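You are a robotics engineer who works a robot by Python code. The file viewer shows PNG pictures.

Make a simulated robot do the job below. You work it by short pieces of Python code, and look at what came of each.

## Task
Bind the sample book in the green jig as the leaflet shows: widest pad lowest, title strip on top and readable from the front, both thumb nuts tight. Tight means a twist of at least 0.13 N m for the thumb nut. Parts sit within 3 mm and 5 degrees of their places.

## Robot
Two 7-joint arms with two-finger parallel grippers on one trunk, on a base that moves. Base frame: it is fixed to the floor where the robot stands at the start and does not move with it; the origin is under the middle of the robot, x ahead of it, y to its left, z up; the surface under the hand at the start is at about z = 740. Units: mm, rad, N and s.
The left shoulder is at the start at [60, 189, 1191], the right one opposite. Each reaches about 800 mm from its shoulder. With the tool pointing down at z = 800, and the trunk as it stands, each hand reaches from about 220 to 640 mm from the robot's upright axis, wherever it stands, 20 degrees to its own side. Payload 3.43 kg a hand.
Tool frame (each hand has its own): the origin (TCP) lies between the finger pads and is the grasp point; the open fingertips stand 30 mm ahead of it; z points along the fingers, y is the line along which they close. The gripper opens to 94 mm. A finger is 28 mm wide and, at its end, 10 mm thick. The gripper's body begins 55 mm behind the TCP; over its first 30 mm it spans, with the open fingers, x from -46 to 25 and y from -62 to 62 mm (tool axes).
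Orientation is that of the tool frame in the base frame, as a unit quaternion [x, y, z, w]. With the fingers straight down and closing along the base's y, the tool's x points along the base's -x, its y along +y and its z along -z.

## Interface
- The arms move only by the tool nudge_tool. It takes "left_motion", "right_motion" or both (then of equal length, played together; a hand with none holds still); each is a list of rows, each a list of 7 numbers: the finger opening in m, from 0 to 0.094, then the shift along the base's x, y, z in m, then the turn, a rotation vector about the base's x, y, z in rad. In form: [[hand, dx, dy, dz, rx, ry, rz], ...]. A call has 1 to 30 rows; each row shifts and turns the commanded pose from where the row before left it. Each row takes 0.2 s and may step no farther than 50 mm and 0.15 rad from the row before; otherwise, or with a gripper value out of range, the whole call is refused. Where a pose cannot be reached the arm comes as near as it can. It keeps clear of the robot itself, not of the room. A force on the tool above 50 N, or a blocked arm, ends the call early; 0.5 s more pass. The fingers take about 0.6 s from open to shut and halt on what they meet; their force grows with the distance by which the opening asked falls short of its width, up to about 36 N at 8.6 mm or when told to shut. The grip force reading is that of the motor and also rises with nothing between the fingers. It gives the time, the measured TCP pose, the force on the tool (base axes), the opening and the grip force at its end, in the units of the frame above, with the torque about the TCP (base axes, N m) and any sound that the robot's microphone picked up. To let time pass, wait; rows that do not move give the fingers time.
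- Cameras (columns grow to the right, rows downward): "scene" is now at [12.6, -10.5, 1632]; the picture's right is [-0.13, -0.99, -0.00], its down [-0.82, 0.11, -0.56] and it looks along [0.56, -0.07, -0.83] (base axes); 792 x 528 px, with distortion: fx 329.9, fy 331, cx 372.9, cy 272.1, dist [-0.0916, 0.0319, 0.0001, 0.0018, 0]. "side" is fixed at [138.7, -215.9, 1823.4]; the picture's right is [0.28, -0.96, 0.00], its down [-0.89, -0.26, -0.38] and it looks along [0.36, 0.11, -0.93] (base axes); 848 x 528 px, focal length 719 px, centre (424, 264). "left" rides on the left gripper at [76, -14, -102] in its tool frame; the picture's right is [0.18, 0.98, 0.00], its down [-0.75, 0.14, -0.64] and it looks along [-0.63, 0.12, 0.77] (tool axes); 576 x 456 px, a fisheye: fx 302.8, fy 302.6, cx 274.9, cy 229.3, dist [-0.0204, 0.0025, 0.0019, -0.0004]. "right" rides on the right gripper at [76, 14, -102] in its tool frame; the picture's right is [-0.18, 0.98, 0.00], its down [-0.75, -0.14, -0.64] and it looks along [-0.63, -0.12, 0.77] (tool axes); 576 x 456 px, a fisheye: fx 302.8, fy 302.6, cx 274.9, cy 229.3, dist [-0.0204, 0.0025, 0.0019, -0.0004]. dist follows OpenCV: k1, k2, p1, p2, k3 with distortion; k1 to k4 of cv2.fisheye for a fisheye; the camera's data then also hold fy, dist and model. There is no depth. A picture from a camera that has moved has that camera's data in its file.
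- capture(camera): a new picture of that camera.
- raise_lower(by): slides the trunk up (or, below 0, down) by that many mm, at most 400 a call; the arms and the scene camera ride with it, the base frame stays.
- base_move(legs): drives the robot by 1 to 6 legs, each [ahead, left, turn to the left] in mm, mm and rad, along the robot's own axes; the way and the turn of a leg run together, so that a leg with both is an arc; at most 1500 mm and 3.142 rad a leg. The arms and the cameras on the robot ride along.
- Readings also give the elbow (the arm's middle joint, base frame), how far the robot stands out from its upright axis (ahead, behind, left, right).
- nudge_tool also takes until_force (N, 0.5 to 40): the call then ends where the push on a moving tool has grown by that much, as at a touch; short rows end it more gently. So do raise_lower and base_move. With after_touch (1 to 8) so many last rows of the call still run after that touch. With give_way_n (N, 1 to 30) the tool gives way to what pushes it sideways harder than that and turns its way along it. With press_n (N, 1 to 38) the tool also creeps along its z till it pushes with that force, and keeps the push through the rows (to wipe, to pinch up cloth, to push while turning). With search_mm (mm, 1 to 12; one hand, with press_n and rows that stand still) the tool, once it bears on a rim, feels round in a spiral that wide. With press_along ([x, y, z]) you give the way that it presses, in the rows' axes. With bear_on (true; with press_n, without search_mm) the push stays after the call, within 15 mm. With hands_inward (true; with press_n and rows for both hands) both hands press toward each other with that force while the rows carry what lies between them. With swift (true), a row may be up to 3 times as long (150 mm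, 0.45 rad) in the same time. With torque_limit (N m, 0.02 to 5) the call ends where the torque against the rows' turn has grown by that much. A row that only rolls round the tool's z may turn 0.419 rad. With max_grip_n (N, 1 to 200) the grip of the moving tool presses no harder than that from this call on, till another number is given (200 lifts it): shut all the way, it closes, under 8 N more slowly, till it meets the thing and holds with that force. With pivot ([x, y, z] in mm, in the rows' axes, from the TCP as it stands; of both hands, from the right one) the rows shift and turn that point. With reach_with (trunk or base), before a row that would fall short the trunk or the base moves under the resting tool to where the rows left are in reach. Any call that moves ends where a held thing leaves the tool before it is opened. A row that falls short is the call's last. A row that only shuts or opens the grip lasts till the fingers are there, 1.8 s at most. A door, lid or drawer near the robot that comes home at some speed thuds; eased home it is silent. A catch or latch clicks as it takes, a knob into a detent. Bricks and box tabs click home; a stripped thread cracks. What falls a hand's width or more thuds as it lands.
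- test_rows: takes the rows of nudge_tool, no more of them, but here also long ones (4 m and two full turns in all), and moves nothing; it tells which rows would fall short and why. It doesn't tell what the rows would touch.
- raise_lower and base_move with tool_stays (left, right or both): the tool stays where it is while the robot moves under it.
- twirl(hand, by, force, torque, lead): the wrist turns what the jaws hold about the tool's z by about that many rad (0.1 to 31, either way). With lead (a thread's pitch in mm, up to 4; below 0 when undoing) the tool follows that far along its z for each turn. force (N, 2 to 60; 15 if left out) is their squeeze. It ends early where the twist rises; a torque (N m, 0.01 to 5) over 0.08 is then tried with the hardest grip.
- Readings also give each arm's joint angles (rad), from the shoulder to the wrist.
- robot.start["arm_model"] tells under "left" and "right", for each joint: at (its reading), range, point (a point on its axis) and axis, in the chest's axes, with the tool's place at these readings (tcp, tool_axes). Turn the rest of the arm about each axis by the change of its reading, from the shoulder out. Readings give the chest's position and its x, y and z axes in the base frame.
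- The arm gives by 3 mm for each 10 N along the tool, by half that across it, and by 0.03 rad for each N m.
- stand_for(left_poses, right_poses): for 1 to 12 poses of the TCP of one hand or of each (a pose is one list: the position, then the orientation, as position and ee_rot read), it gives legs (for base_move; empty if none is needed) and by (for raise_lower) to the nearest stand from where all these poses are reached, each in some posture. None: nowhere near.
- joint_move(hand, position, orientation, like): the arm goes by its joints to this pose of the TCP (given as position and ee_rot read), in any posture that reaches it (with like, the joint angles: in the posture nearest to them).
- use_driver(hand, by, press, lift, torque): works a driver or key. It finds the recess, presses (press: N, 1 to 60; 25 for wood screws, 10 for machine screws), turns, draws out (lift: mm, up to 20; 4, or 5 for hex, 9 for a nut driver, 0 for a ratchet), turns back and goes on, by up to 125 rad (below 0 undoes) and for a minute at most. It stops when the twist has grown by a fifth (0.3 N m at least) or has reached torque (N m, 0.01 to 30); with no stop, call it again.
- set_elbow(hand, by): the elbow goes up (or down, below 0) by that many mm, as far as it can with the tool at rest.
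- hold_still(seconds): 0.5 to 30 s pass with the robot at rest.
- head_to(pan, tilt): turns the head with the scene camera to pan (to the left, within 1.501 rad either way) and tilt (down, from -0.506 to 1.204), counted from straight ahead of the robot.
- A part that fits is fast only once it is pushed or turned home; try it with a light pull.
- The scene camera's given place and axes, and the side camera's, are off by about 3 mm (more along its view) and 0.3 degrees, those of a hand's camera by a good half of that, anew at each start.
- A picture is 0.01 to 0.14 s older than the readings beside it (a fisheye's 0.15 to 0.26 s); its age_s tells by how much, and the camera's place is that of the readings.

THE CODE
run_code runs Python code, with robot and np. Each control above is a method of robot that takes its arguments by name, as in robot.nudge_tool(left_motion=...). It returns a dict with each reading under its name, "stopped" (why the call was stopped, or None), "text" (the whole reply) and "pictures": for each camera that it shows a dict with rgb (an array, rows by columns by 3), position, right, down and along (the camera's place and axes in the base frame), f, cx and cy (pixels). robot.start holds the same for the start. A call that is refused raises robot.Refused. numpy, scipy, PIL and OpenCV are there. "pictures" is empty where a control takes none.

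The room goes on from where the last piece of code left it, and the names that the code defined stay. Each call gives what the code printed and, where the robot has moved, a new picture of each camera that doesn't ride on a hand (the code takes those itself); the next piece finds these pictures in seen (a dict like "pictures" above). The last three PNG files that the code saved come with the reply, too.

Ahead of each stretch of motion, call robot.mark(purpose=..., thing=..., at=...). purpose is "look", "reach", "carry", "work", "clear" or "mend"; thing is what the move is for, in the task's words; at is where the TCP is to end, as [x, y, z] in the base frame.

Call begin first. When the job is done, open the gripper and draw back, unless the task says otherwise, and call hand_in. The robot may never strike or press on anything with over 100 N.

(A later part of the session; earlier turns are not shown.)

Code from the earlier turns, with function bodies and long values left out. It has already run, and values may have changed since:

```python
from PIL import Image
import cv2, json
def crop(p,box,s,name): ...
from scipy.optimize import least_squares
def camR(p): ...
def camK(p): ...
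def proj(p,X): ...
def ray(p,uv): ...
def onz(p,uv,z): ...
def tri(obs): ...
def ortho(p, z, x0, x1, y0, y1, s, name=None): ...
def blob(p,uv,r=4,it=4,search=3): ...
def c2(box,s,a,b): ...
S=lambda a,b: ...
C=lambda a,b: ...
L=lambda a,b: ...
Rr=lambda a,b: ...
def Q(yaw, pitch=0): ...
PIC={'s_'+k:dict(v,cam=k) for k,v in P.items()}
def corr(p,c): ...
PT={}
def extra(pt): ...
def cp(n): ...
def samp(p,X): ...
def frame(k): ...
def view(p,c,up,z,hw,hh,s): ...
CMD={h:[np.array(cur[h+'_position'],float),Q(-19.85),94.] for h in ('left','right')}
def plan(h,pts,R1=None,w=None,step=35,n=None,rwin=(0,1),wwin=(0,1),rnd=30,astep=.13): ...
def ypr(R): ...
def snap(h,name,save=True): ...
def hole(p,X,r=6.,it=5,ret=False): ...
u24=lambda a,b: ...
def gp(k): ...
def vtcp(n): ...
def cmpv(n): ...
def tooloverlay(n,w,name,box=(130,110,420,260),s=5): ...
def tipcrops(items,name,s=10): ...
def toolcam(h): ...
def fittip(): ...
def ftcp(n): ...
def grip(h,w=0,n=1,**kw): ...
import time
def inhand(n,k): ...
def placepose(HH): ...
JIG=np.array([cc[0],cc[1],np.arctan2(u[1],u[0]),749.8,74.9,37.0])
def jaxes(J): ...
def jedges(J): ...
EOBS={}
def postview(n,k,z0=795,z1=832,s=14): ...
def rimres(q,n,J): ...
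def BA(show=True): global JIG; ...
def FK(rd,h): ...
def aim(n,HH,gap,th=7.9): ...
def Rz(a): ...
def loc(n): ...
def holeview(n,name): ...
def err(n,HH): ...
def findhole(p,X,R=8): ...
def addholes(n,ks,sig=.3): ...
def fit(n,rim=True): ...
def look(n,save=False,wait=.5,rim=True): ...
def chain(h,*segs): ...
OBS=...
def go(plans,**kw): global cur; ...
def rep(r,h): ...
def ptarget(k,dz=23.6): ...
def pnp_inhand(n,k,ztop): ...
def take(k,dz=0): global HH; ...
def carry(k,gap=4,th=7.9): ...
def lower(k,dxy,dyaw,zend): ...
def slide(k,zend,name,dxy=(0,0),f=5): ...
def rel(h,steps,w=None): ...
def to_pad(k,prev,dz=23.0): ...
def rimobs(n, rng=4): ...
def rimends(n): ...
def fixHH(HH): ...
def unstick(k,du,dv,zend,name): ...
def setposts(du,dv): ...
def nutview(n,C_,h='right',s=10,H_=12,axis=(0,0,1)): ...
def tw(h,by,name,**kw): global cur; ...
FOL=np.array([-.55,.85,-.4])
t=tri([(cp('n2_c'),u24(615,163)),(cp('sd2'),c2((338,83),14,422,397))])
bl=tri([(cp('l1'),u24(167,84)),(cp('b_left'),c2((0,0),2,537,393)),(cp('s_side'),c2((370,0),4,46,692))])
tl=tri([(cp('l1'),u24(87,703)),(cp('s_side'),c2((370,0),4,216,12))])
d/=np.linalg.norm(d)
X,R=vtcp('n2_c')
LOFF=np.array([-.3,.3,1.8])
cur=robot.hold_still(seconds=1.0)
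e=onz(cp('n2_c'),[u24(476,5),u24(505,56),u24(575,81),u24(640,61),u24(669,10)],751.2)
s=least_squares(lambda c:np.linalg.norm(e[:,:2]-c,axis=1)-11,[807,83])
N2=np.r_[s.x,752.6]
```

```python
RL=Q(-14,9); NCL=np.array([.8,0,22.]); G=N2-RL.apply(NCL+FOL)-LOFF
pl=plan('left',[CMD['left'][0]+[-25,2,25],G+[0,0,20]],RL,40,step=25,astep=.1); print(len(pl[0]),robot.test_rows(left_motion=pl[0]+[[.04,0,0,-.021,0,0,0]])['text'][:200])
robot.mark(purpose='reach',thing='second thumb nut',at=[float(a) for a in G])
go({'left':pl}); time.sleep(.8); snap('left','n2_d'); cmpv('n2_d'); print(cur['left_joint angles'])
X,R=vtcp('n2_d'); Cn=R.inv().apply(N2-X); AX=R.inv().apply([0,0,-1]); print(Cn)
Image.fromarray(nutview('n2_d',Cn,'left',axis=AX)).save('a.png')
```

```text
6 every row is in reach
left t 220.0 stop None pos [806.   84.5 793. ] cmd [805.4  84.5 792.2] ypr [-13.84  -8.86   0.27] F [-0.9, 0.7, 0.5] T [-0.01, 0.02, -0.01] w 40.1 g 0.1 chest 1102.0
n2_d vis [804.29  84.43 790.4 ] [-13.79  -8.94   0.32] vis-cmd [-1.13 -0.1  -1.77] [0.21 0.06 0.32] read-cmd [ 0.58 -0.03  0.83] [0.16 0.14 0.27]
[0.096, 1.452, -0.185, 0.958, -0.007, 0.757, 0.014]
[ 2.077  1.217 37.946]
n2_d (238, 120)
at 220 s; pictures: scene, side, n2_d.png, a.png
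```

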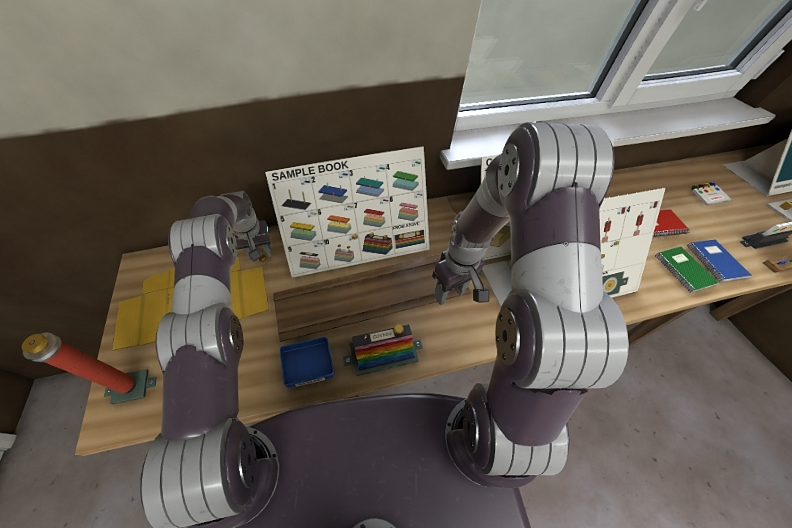

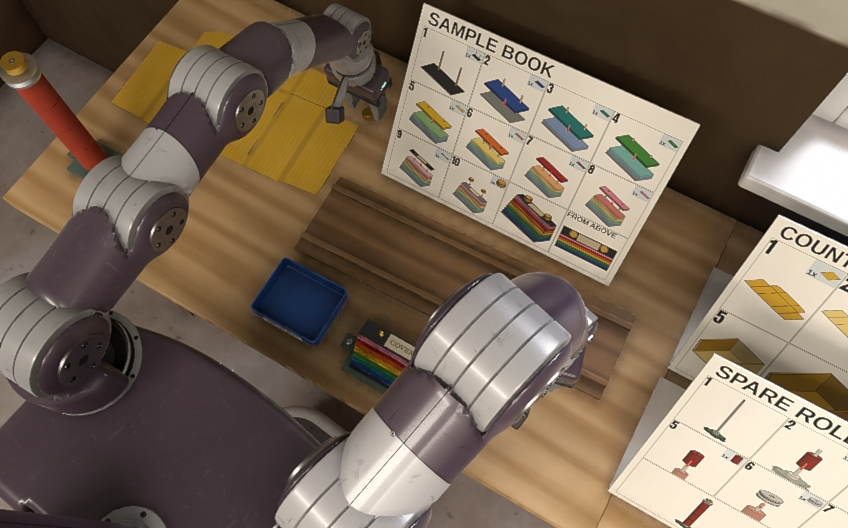

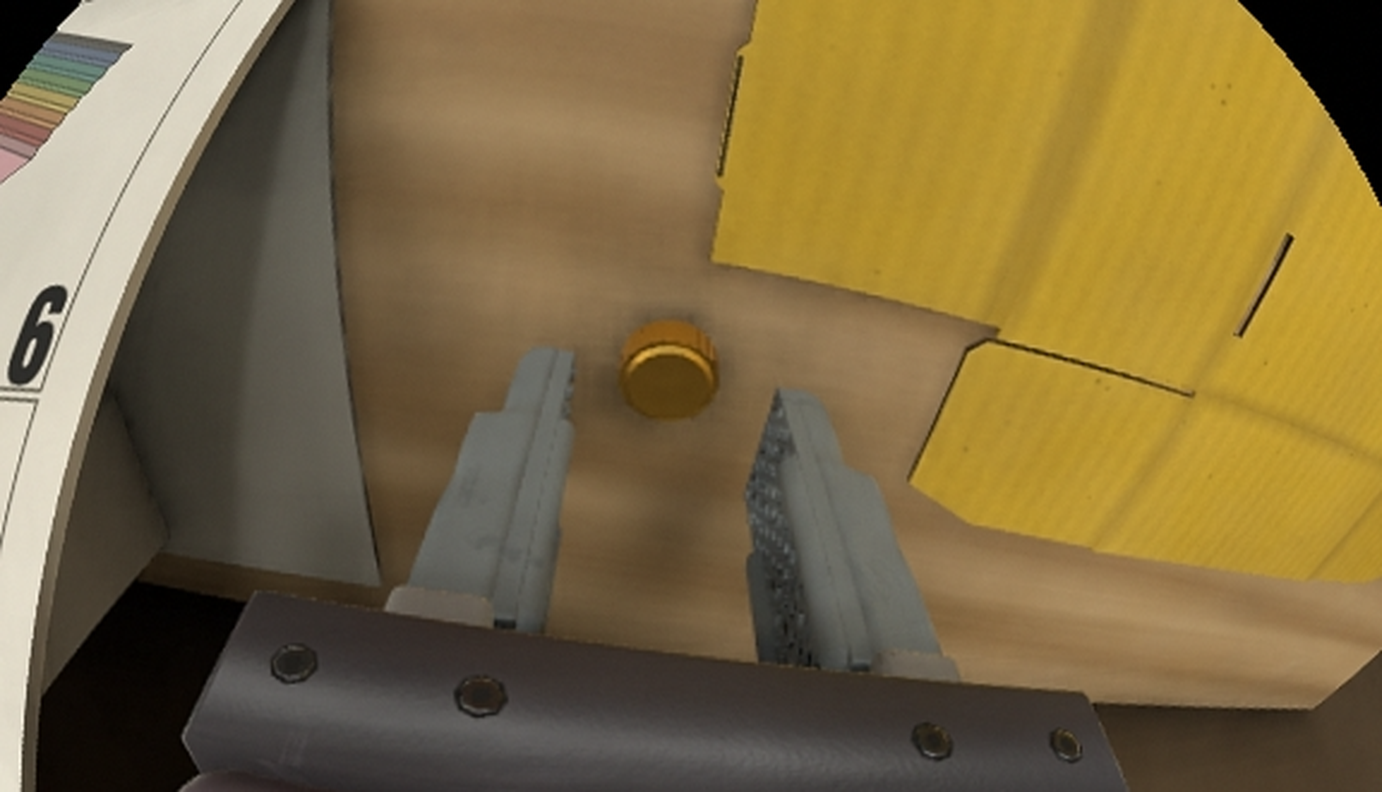

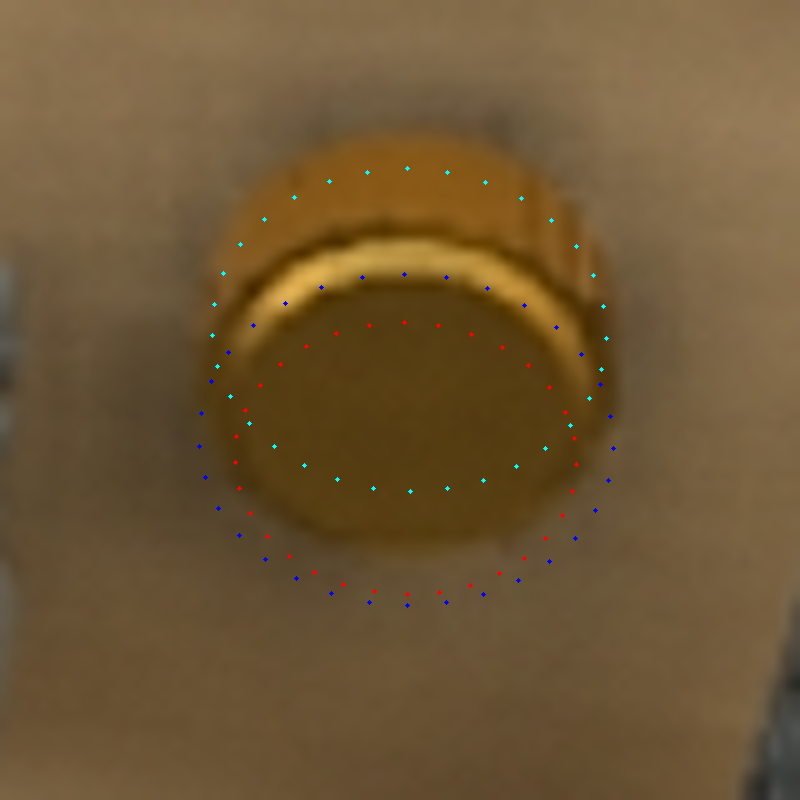

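```python
def nut_in_tool(n,uv,depth,AX,h='left'):
    tc=toolcam(h); d=ray(tc,[uv])[0]; return tc['position']+d*(depth-tc['position']@AX)/(d@AX)
Cn=nut_in_tool('n2_d',c2((238,120),10,406,414),792.0-752.6,AX); print(Cn)
d=R.apply(Cn-(NCL+FOL)); print(d)
r=go({'left':plan('left',CMD['left'][0]+d,step=5)},until_force=3); time.sleep(.6); snap('left','n2_e'); cmpv('n2_e')
Image.fromarray(nutview('n2_e',NCL+FOL,'left',axis=AX)).save('a.png')
```

```text
[ 4.296  0.848 39.214]
[ -1.199   0.393 -18.029]
left t 221.4 stop None pos [804.   84.5 774.7] cmd [804.2  84.9 774.1] ypr [-13.84  -8.86   0.27] F [0.0, -0.4, -0.5] T [-0.01, 0.02, -0.01] w 40.1 g 0.1 chest 1102.0
n2_e vis [802.53  84.07 775.42] [-13.72  -8.84   0.3 ] vis-cmd [-1.69 -0.86  1.28] [0.28 0.16 0.3 ] read-cmd [-0.22 -0.43  0.56] [0.16 0.14 0.27]
n2_e (236, 139)
at 221 s; pictures: scene, side, n2_e.png, a.png
```

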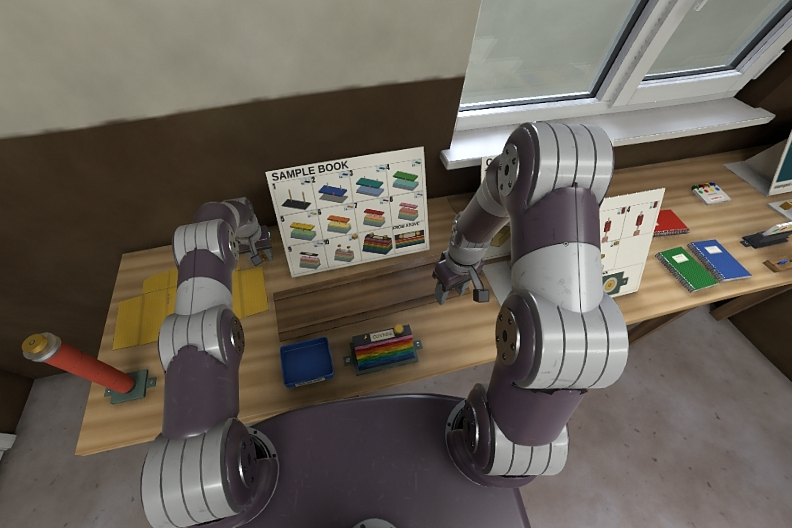

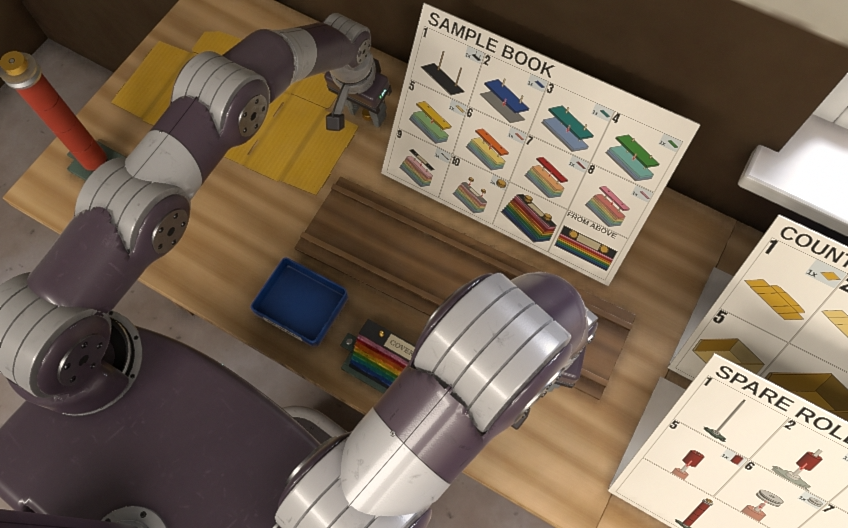

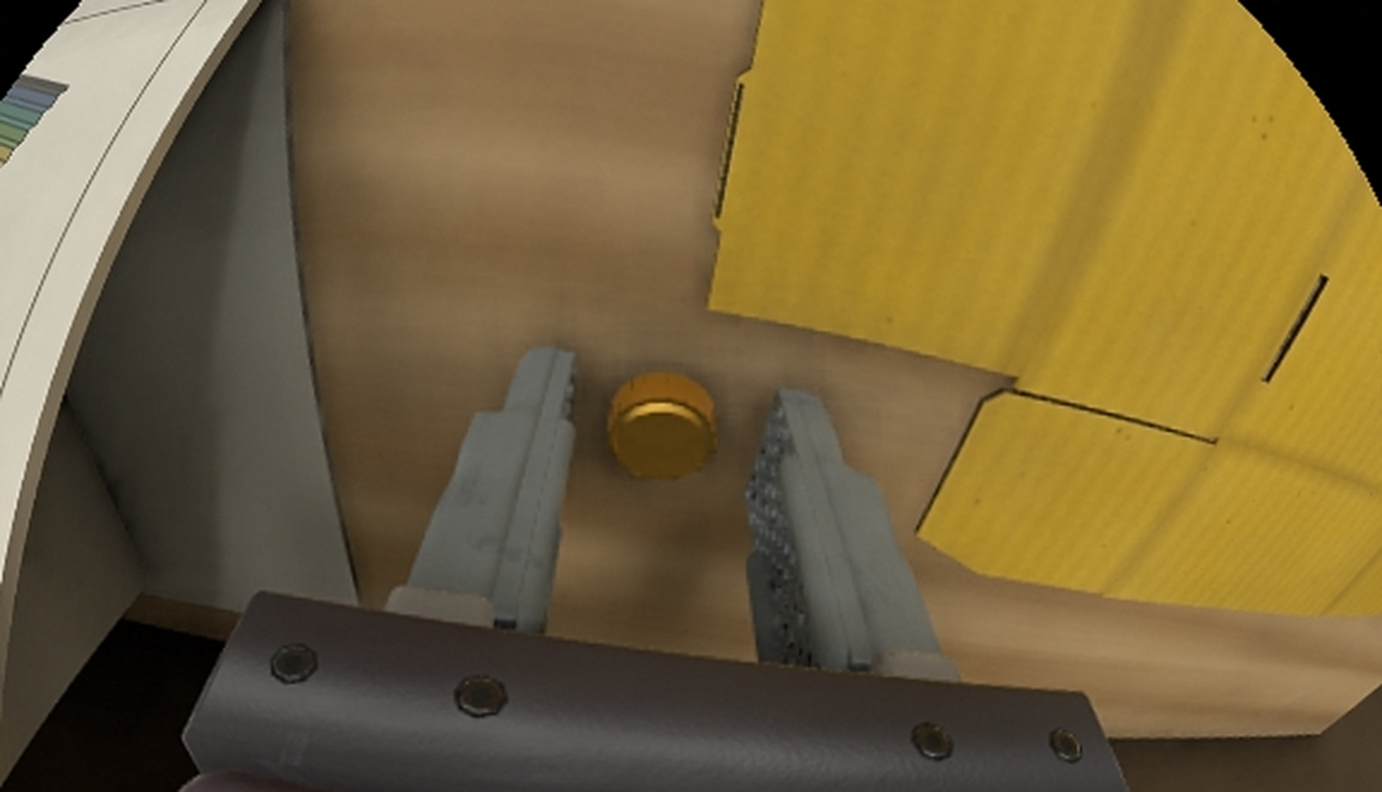

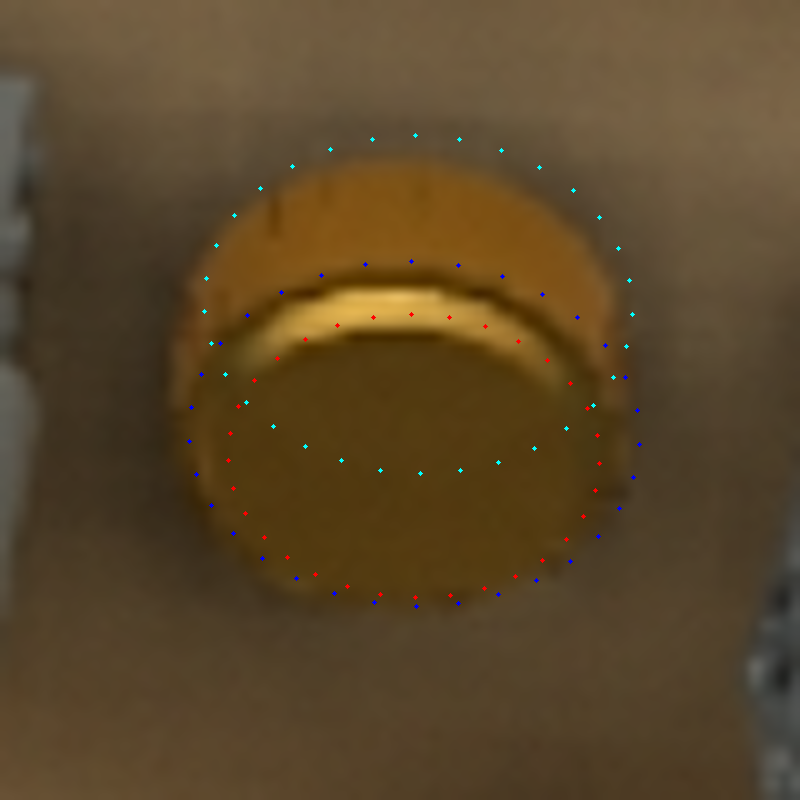

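```python
go({'left':([[0,0,0,-.0007,0,0,0]],[CMD['left'][0]+[0,0,-.7],CMD['left'][1],0])},max_grip_n=25)
time.sleep(.6); snap('left','n2_g',False); cmpv('n2_g'); im1=nutview('n2_g',NCL+FOL,'left',axis=AX)
assert 19<cur['left_width']<24
p0=CMD['left'][0].copy(); R=CMD['left'][1]; NC2=np.array([-.7,.85,21.3]); X=PT['PL']-R.apply(NC2)+[0,0,2.5+12+15]-np.array([-.7,-.2,.8])
pl=plan('left',[p0+[-8,4,35],[660,90,885],X+[0,0,8]],step=42,rnd=40); pl=(pl[0]+[[0,0,0,-.008,0,0,0]],[X,R,0]); t=robot.test_rows(left_motion=pl[0])['text']; print(X,len(pl[0]),t); assert t.startswith('every')
robot.mark(purpose='carry',thing='second thumb nut',at=[float(X[0]),float(X[1]),848])
go({'left':pl}); time.sleep(.7); snap('left','n2_j'); fit('n2_j'); snap('right','rp2',False); print(cur['left_joint angles'])
Image.fromarray(np.hstack([im1,nutview('n2_j',NC2,'left',axis=AX)])).save('a.png')
crop(PIC['rp2'],(456,85,576,205),8,'b.png')
```

```text
left t 222.8 stop None pos [803.8  84.4 774.3] cmd [804.2  84.9 773.4] ypr [-13.85  -8.74   0.37] F [0.7, 0.5, 1.2] T [0.0, 0.01, -0.01] w 20.5 g 24.0 chest 1102.0
n2_g vis [803.59  86.06 774.18] [-13.62  -8.7    0.18] vis-cmd [-0.63  1.13  0.73] [0.38 0.3  0.18] read-cmd [-0.42 -0.53  0.86] [0.15 0.26 0.37]
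n2_g (236, 139)
[408.304 -68.131 868.019] 14 every row is in reach
left t 226.1 stop None pos [407.4 -69.3 868.7] cmd [408.3 -68.1 868. ] ypr [-13.83  -8.89   0.04] F [0.4, 0.3, -0.3] T [0.0, 0.02, -0.03] w 20.5 g 23.9 chest 1101.5
n2_j 0 holes, rim [0, 36, 0, 9] n2_j loc [-0.37   0.192  0.248] [0.043 0.161 3.326] rms 0.61
n2_j vis [407.61 -68.65 867.93] [-13.51  -8.84  -0.08] vis-cmd [-0.69 -0.52 -0.09] [ 0.49  0.16 -0.08] read-cmd [-0.9  -1.17  0.68] [0.17 0.11 0.04]
[-0.768, 0.593, 0.157, 2.147, -0.696, 0.187, 1.555]
n2_j (236, 141)
at 226 s; pictures: scene, side, n2_j.png, a.png, b.png
```

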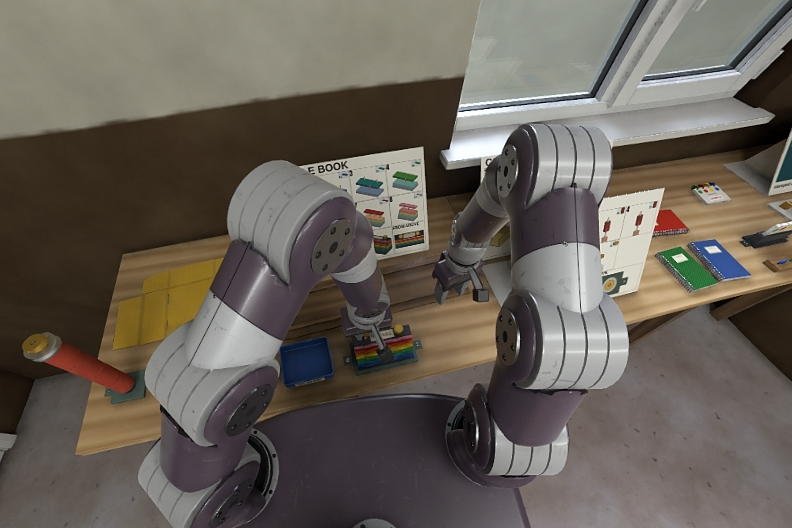

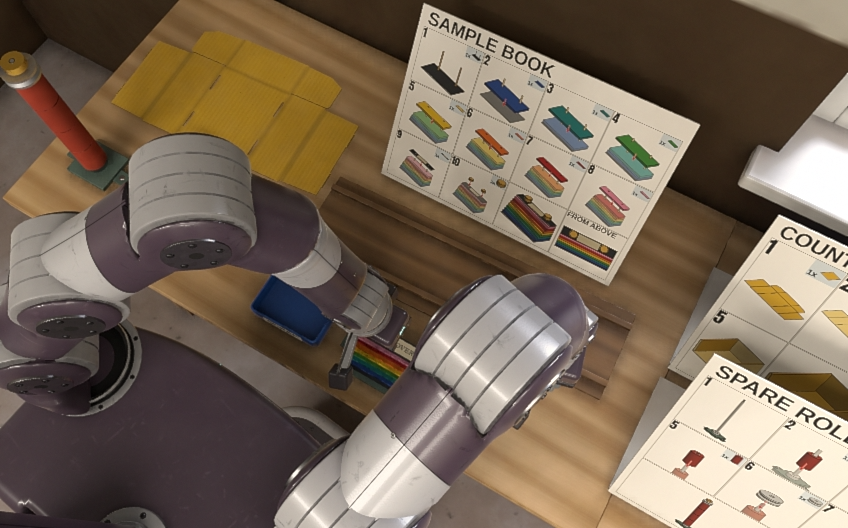

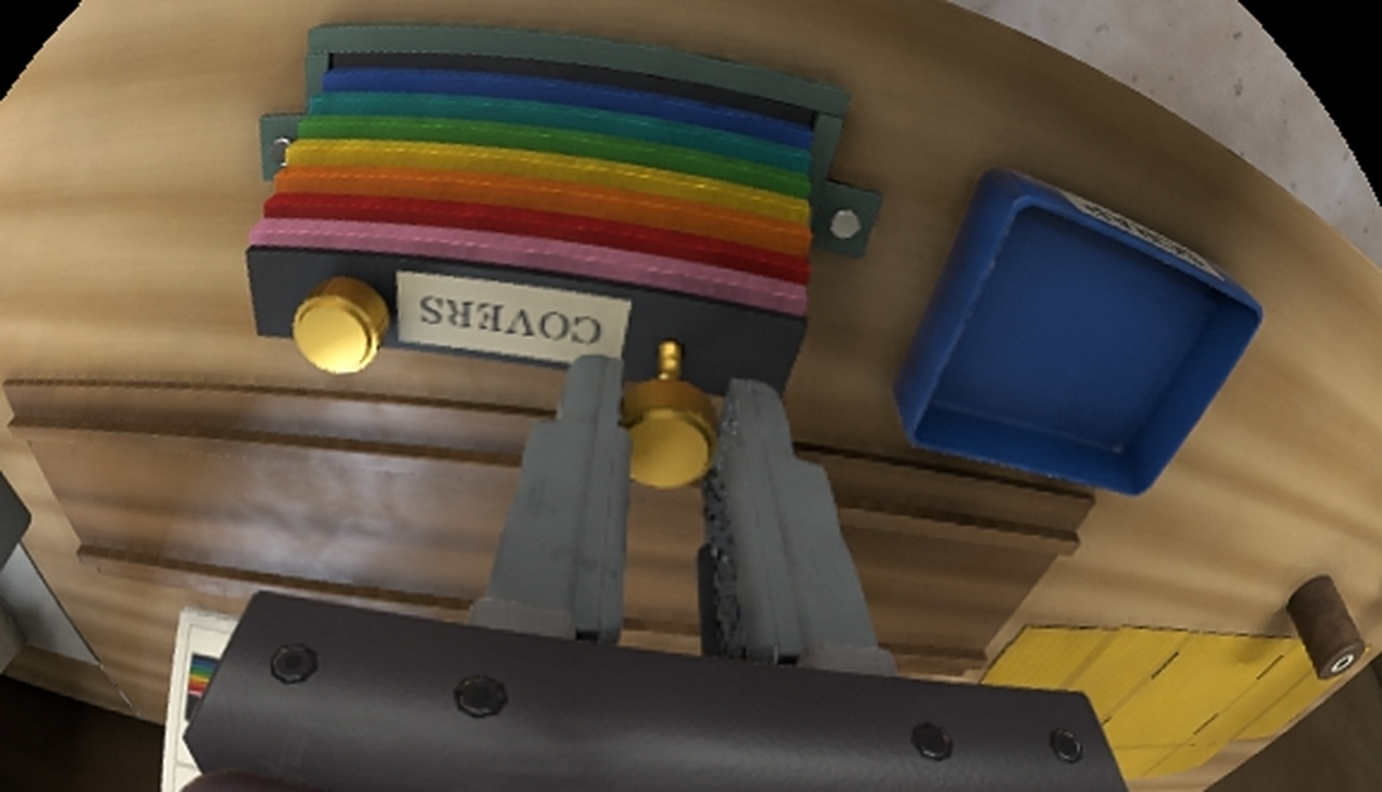

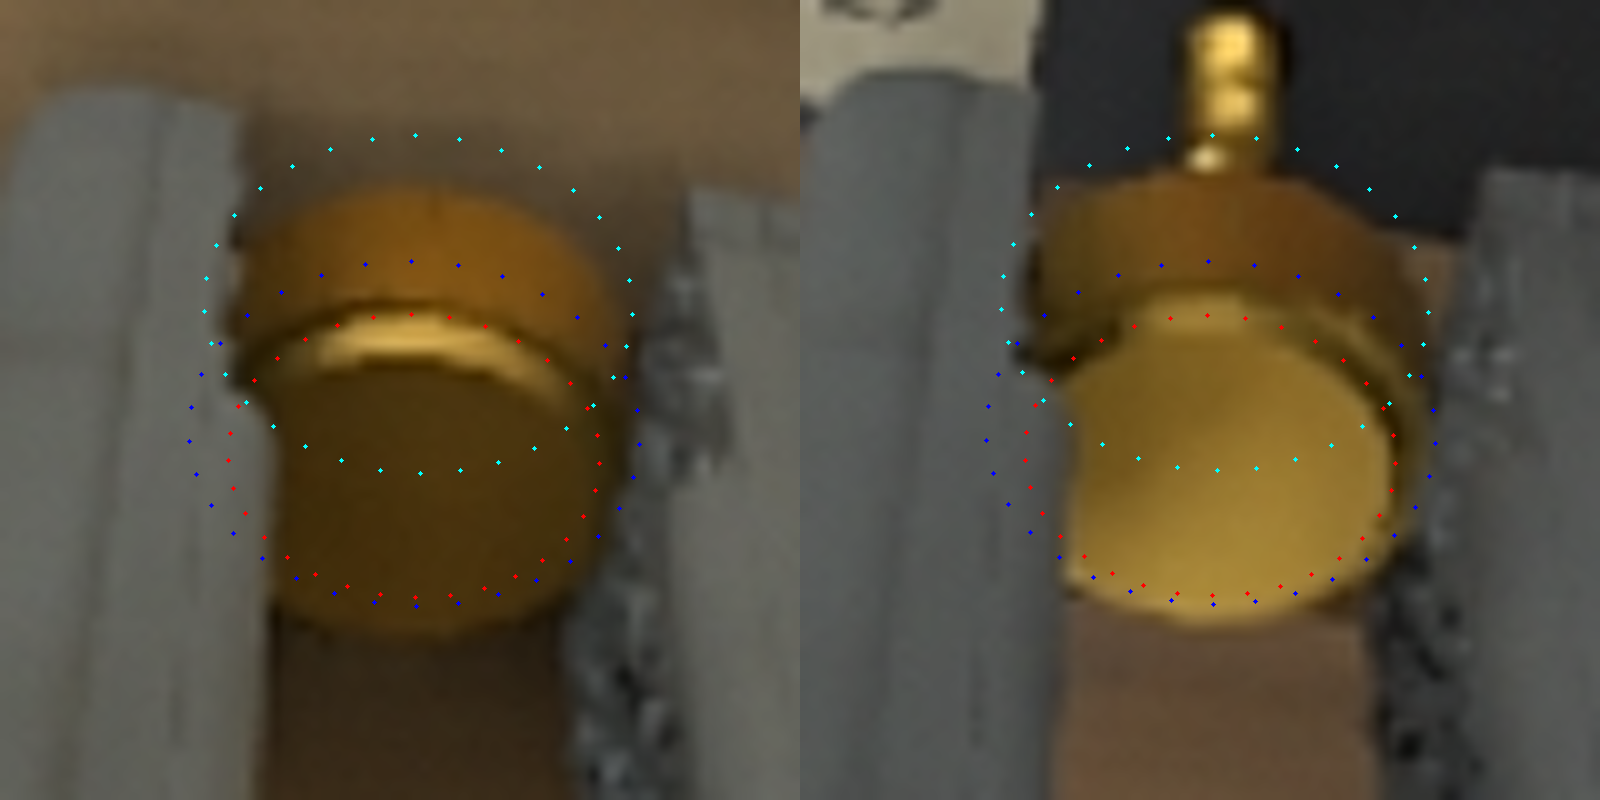

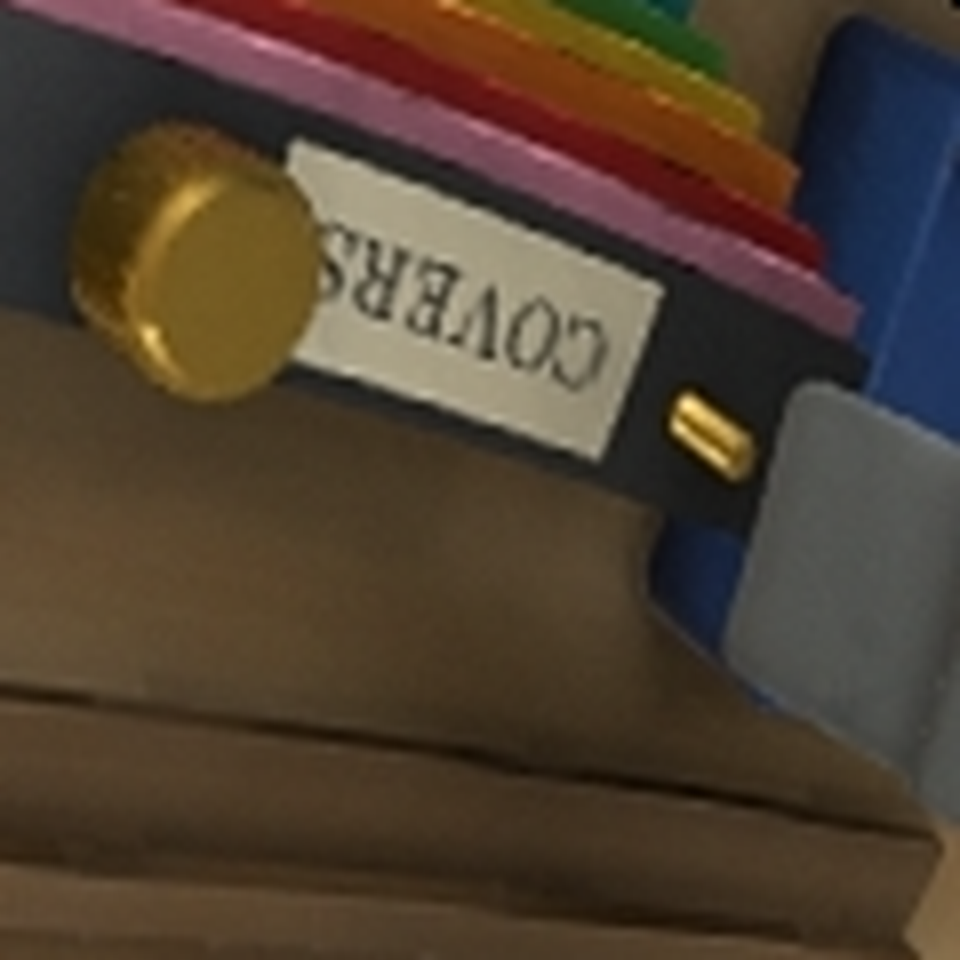

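```python
c,u,v=jaxes(JIG); PT['JFR']=c+u*(JIG[4]+3.92)-v*(JIG[5]+3.92); PT['JFL']=c-u*(JIG[4]+3.92)-v*(JIG[5]+3.92)
print((proj(cp('n2_j'),[PT['JFR'],PT['JFL'],np.r_[PT['PR'][:2],822.8]])+.5)*2.4-.5)
def baseview(n,k,s=20):
    p=cp(n); X=PT[k].copy(); uv=proj(p,X-[0,0,4])[0].round().astype(int); b=(uv[0]-20,uv[1]-20); print(b)
    im=cv2.resize(np.clip(p['rgb'][b[1]:b[1]+40,b[0]:b[0]+40]*1.5,0,255).astype(np.uint8),None,fx=s,fy=s,interpolation=cv2.INTER_CUBIC)
    for z,col in ((X[2],(255,0,0)),(810.8,(0,255,255))):
        for a in np.linspace(0,2*np.pi,16,endpoint=False):
            q=(proj(p,[X[0]+2.5*np.cos(a),X[1]+2.5*np.sin(a),z])[0]-b+.5)*s-.5; cv2.circle(im,tuple(np.round(q).astype(int)),2,col,-1)
    return im
Image.fromarray(baseview('n2_j','PL')).save('a.png')
crop(PIC['n2_j'],(110,0,190,170),6,'b.png')
```

```text
[[307.119  24.464]
 [853.262  92.181]
 [332.801 335.971]]
(np.int64(259), np.int64(130))
at 226 s; pictures: a.png, b.png
```

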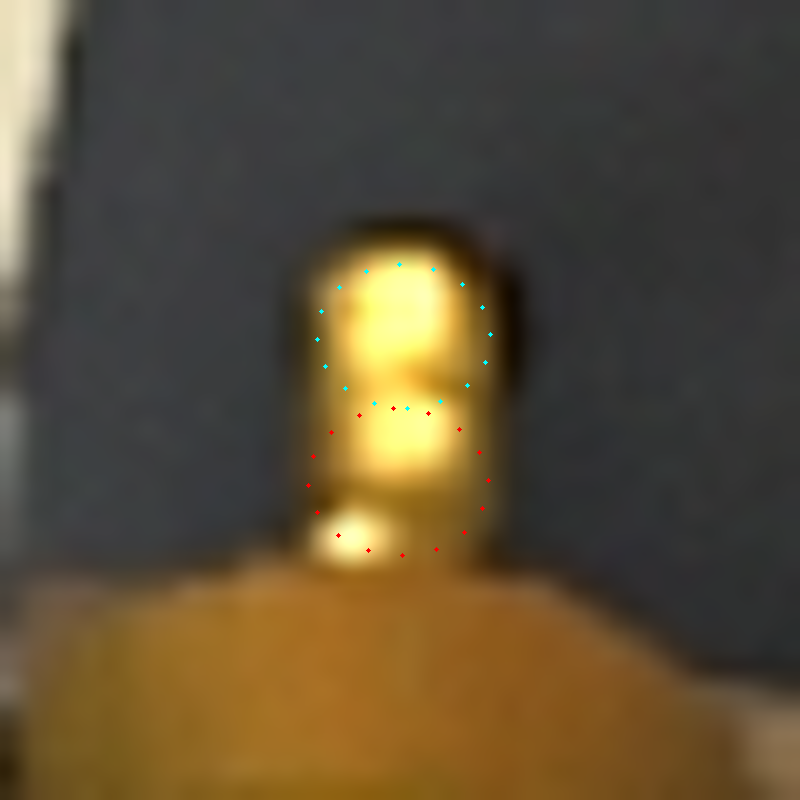

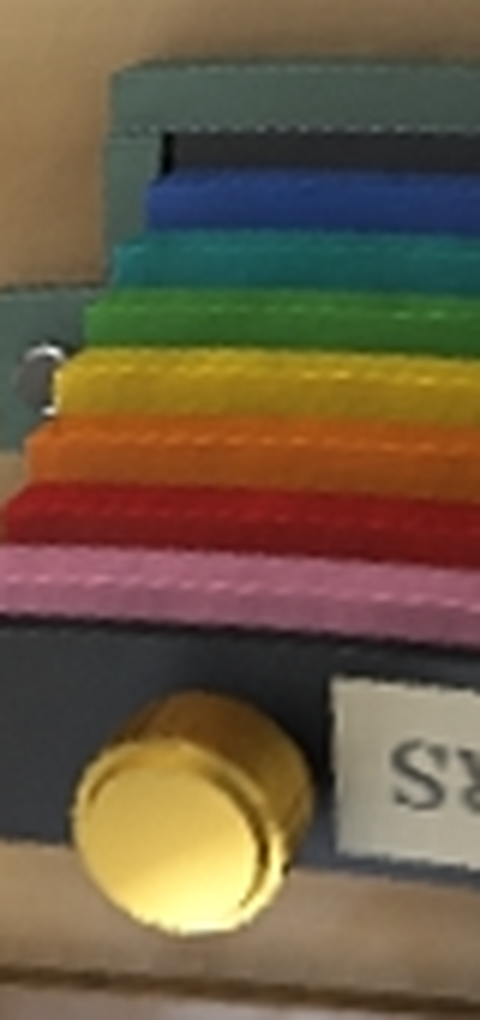

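```python
PT['N1']=np.r_[PT['PR'][:2],822.6]; PT['PLs']=np.r_[PT['PL'][:2],810.8]; EOBS['n2_j']=[o for o in EOBS['n2_j'] if o[0]==3]
uvp=np.array(c2((259,130),20,405,318))
OBS+=[('n2_j','JFR',np.array([128.3,11.75]),.7),('n2_j','JFL',u24(851,95),.7),('n2_j','N1',np.array([136.75,140.9]),.5),('n2_j','PLs',uvp,.5)]
loc('n2_j'); cmpv('n2_j'); X,R=vtcp('n2_j'); post=onz(cp('n2_j'),[uvp],810.8)[0]
NC2=nut_in_tool('n2_j',c2((236,141),10,408,482),774.1-752.7,AX); print(NC2)
d=post-(X+R.apply(NC2+AX*10)); print(post,d)
assert np.abs(d[:2]).max()<3
p1=CMD['left'][0]+[d[0]*.85,d[1]*.85,-12]
r=go({'left':chain('left',dict(pts=p1,step=5),dict(pts=p1+[0,0,-12.6],step=1.8))},until_force=3.5)
time.sleep(.5); snap('left','n2_k'); cmpv('n2_k'); snap('right','rp3',False)
Image.fromarray(nutview('n2_k',NC2,'left',axis=AX)).save('a.png'); crop(PIC['rp3'],(456,85,576,205),8,'b.png')
```

```text
n2_j loc [ 0.153 -0.087  0.288] [-1.207  3.209  1.786] rms 1.21
n2_j vis [407.35 -68.5  867.57] [-13.69  -8.79  -0.14] vis-cmd [-0.95 -0.37 -0.45] [ 0.31  0.21 -0.14] read-cmd [-0.9  -1.17  0.68] [0.17 0.11 0.04]
[-2.386  1.085 22.045]
[410.52  -68.291 810.8  ] [ -2.592   0.636 -25.349]
left t 228.0 stop stopped in row 7 (left hand): the force on the tool changed by as much as was asked; the commanded pose now lies on the row's line, as far along as the tool got pos [404.3 -68.1 855.7] cmd [406.1 -67.6 854.5] ypr [-13.83  -8.88   0.15] F [-0.3, -1.1, 0.5] T [0.04, 0.01, -0.04] w 20.0 g 21.3 chest 1101.4
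n2_k vis [404.75 -67.58 853.87] [-13.73  -8.82   0.17] vis-cmd [-1.35  0.01 -0.63] [0.27 0.18 0.17] read-cmd [-1.8  -0.51  1.2 ] [0.17 0.12 0.15]
n2_k (236, 143)
at 228 s; pictures: scene, side, n2_k.png, a.png, b.png
```

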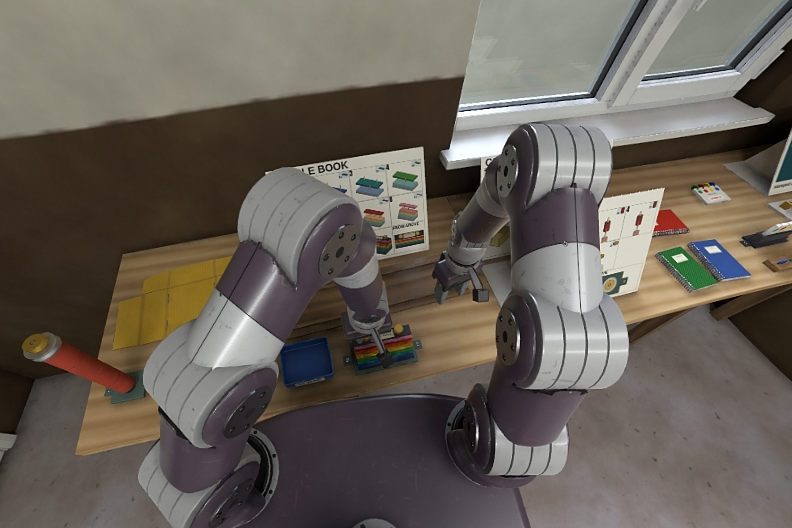

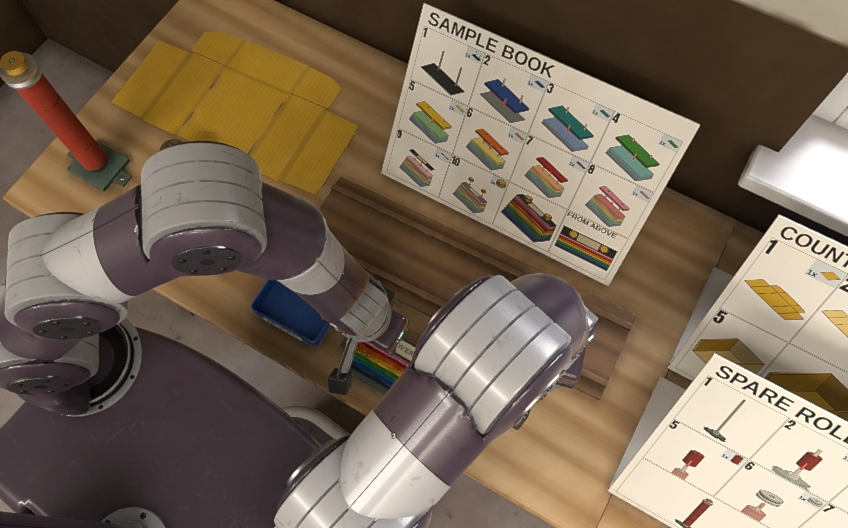

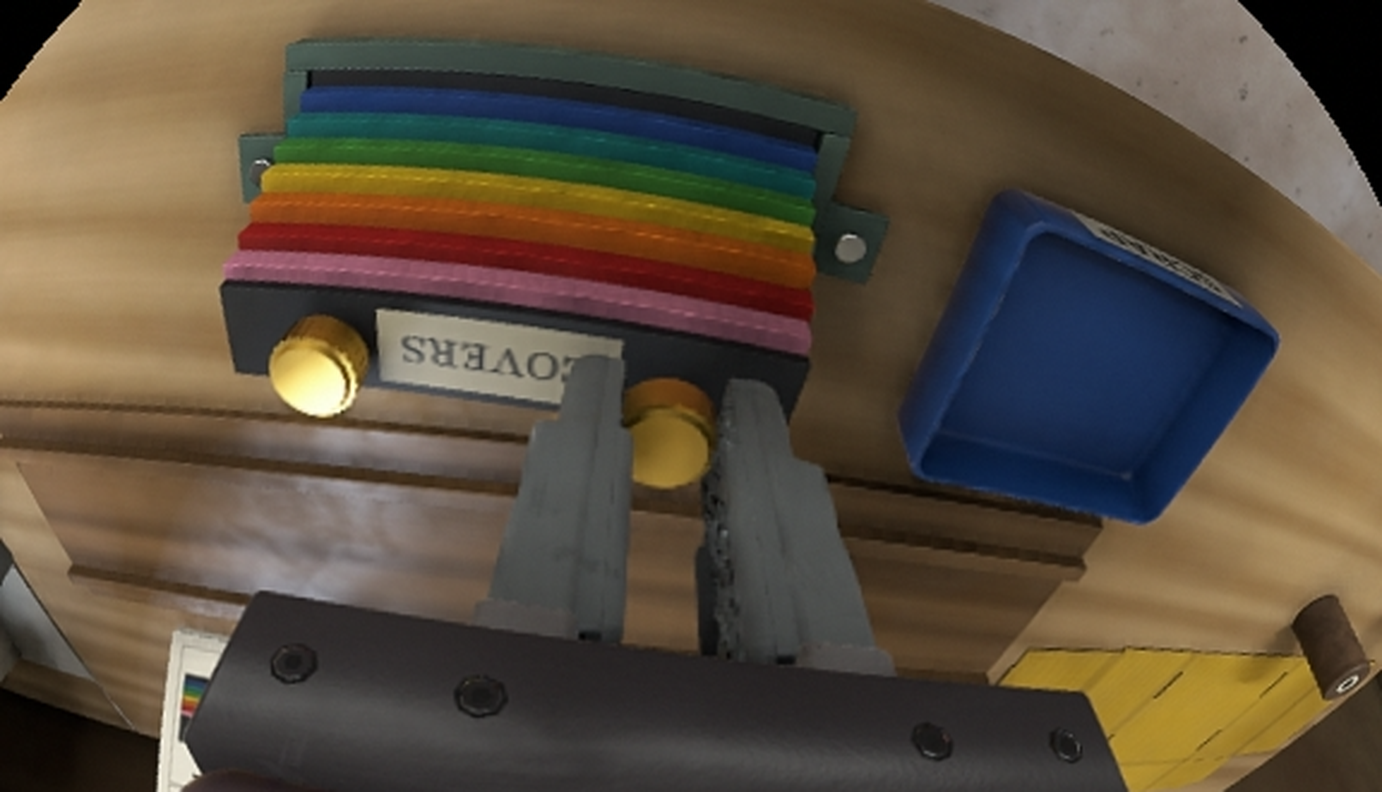

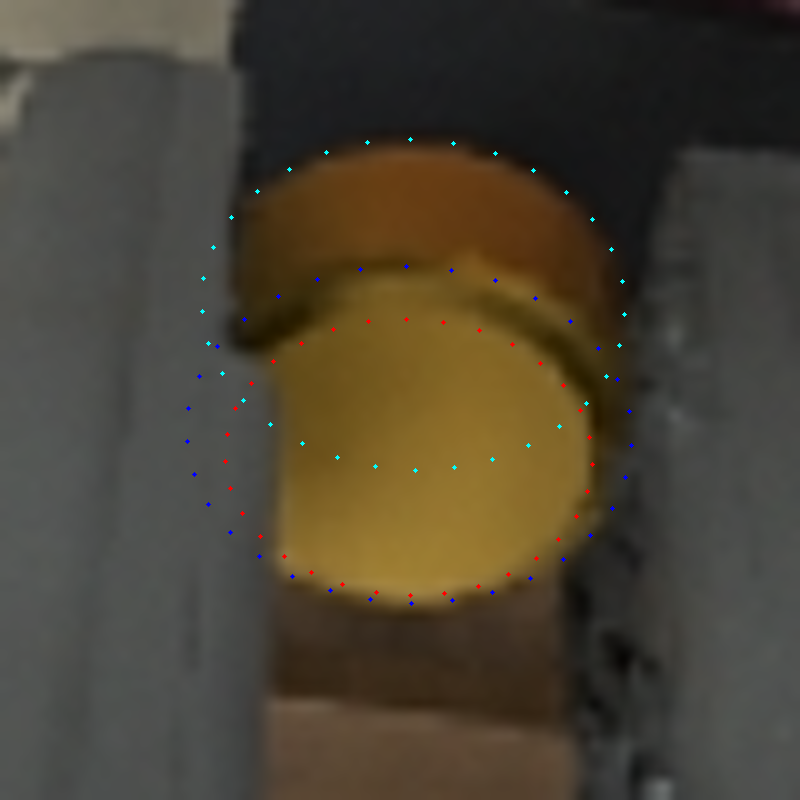

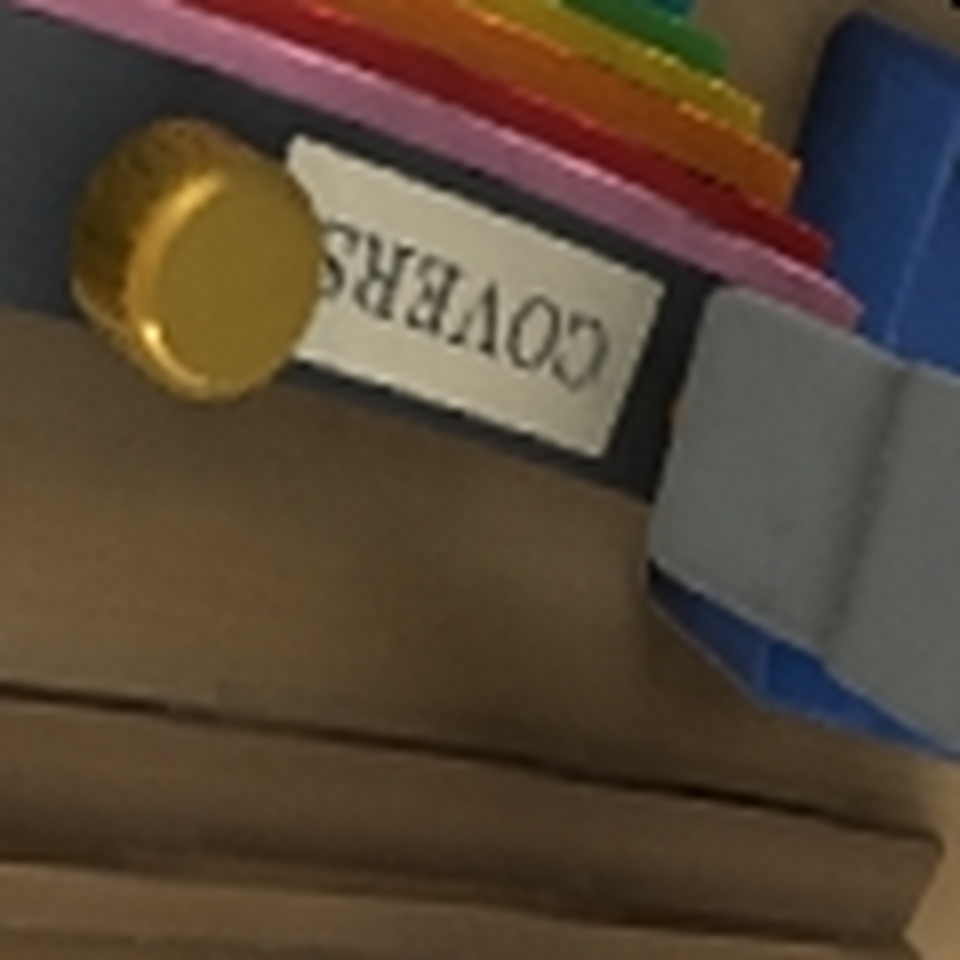

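```python
def corners(n,pts,w=3):
    g=cv2.cvtColor(PIC[n]['rgb'],cv2.COLOR_RGB2GRAY); a=np.array(pts,np.float32).reshape(-1,1,2)
    return cv2.cornerSubPix(g,a,(w,w),(-1,-1),(3,50,.001)).reshape(-1,2).astype(float)
# label corners: front-left, front-right, back-right, back-left
LB=onz(cp('title_rel'),corners('title_rel',[u24(578,325),u24(634,549),u24(720,539),u24(682,310)]),810.6); print(LB,np.linalg.norm(LB-np.roll(LB,1,0),axis=1))
for i in range(4): PT['L%d'%i]=LB[i]
OBS[:]=[o for o in OBS if o[0] not in ('n2_j','n2_k','rp2','rp3')]; EOBS.pop('n2_j',None)
c8=lambda a,b:np.array(c2((456,85),8,a,b))
for n,l in {'n2_j':{0:u24(631,299),1:u24(398,271),2:u24(398,341)},'n2_k':{0:u24(622,340),1:u24(377,309),2:u24(380,381)},'rp2':{0:c8(665,290),1:c8(292,138),3:c8(598,462)},'rp3':{0:c8(665,287),1:c8(294,135),3:c8(600,457)}}.items():
    for i,uv in zip(l,corners(n,list(l.values()),2)): OBS.append((n,'L%d'%i,uv,.3))
OBS+=[('n2_j','JFR',np.array([128.3,11.75]),1),('n2_j','JFL',u24(851,95),1),('n2_j','N1',np.array([136.75,140.9]),.7),('n2_j','PLs',uvp,.7),
 ('n2_k','JFR',u24(286,46),1),('n2_k','JFL',u24(857,111),1),('n2_k','N1',u24(310,381),.7),('rp2','N1',c8(235,288),.7),('rp3','N1',c8(237,283),.7),('rp2','PL',c8(733,454),.5)]
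for n in ('n2_j','n2_k','rp2','rp3'):
    loc(n); print([(o[1],(proj(cp(n),PT[o[1]])[0]-o[2]).round(1).tolist()) for o in OBS if o[0]==n])
cmpv('n2_j'); cmpv('n2_k'); c,u,v=frame('jig')
post=onz(cp('n2_j'),[uvp],810.7)[0]; print('post',post,onz(cp('rp2'),[c8(733,454)],818.4),PT['PL'])
X,R=vtcp('n2_k'); nb=X+R.apply(NC2+AX*11.5); print(nb,(post-nb)@u,(post-nb)@v)
ims=[]
for n,m in (('rp2','n2_j'),('rp3','n2_k')):
    X,R=vtcp(m); b=(516,110); s=12; im=cv2.resize(PIC[n]['rgb'][b[1]:b[1]+75,b[0]:b[0]+60],None,fx=s,fy=s,interpolation=cv2.INTER_CUBIC)
    for y,col in ((-11.2,(255,0,0)),(-16,(255,255,0)),(-20.5,(0,255,0))):
        for x in (-14,0,14):
            for z in (30,24,18):
                q=(proj(cp(n),X+R.apply(FOL+[x,y,z]))[0]-b+.5)*s-.5; cv2.circle(im,tuple(np.round(q).astype(int)),2,col,-1)
    for a in np.linspace(0,2*np.pi,36):
        q=(proj(cp(n),X+R.apply(NC2+AX*11.5)+11*np.array([np.cos(a),np.sin(a),0]))[0]-b+.5)*s-.5; cv2.circle(im,tuple(np.round(q).astype(int)),1,(0,255,255),-1)
    ims.append(im)
Image.fromarray(np.hstack(ims)).save('a.png')
```

```text
[[ 396.959  -76.124  810.6  ]
 [ 382.838 -130.502  810.6  ]
 [ 402.306 -135.615  810.6  ]
 [ 416.027  -80.938  810.6  ]] [19.667 56.182 20.128 56.372]
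n2_j loc [ 0.304  0.173 -0.504] [-0.134  2.955 -0.945] rms 0.97
[('L0', [0.1, 0.1]), ('L1', [0.1, -0.5]), ('L2', [-0.2, 0.3]), ('JFR', [-1.3, -0.2]), ('JFL', [-0.4, -1.0]), ('N1', [1.7, -0.2]), ('PLs', [-0.8, 1.3])]
n2_k loc [ 0.822  0.528 -0.906] [-0.072  4.907 -1.874] rms 0.96
[('L0', [0.3, 0.3]), ('L1', [0.2, -0.1]), ('L2', [-0.7, -0.3]), ('JFR', [-1.6, 0.3]), ('JFL', [-0.6, -0.0]), ('N1', [0.7, 0.4])]
rp2 loc [0.108 0.231 0.022] [-0.036 -0.867 -2.126] rms 0.68
[('L0', [-0.1, 0.2]), ('L1', [0.2, -0.1]), ('L3', [0.3, -0.2]), ('N1', [-1.2, 0.6]), ('PL', [-0.6, 0.1])]
rp3 loc [-0.218  0.778  0.097] [ 0.379 -1.276 -1.319] rms 0.64
[('L0', [-0.1, -0.1]), ('L1', [0.1, -0.1]), ('L3', [0.2, 0.0]), ('N1', [-1.2, 0.8])]
n2_j vis [407.04 -68.26 868.38] [-13.8   -8.83  -0.  ] vis-cmd [-1.27 -0.13  0.37] [ 0.2   0.17 -0.  ] read-cmd [-0.9  -1.17  0.68] [0.17 0.11 0.04]
n2_k vis [404.43 -67.33 854.85] [-14.    -8.84   0.07] vis-cmd [-1.67  0.26  0.35] [0.   0.16 0.07] read-cmd [-1.8  -0.51  1.2 ] [0.17 0.12 0.15]
post [410.865 -67.976 810.7  ] [[411.612 -67.756 818.4  ]] [411.713 -68.48  818.39 ]
[410.241 -67.687 821.933] 0.1315658992651517 0.6754310144182468
at 228 s; pictures: a.png
```

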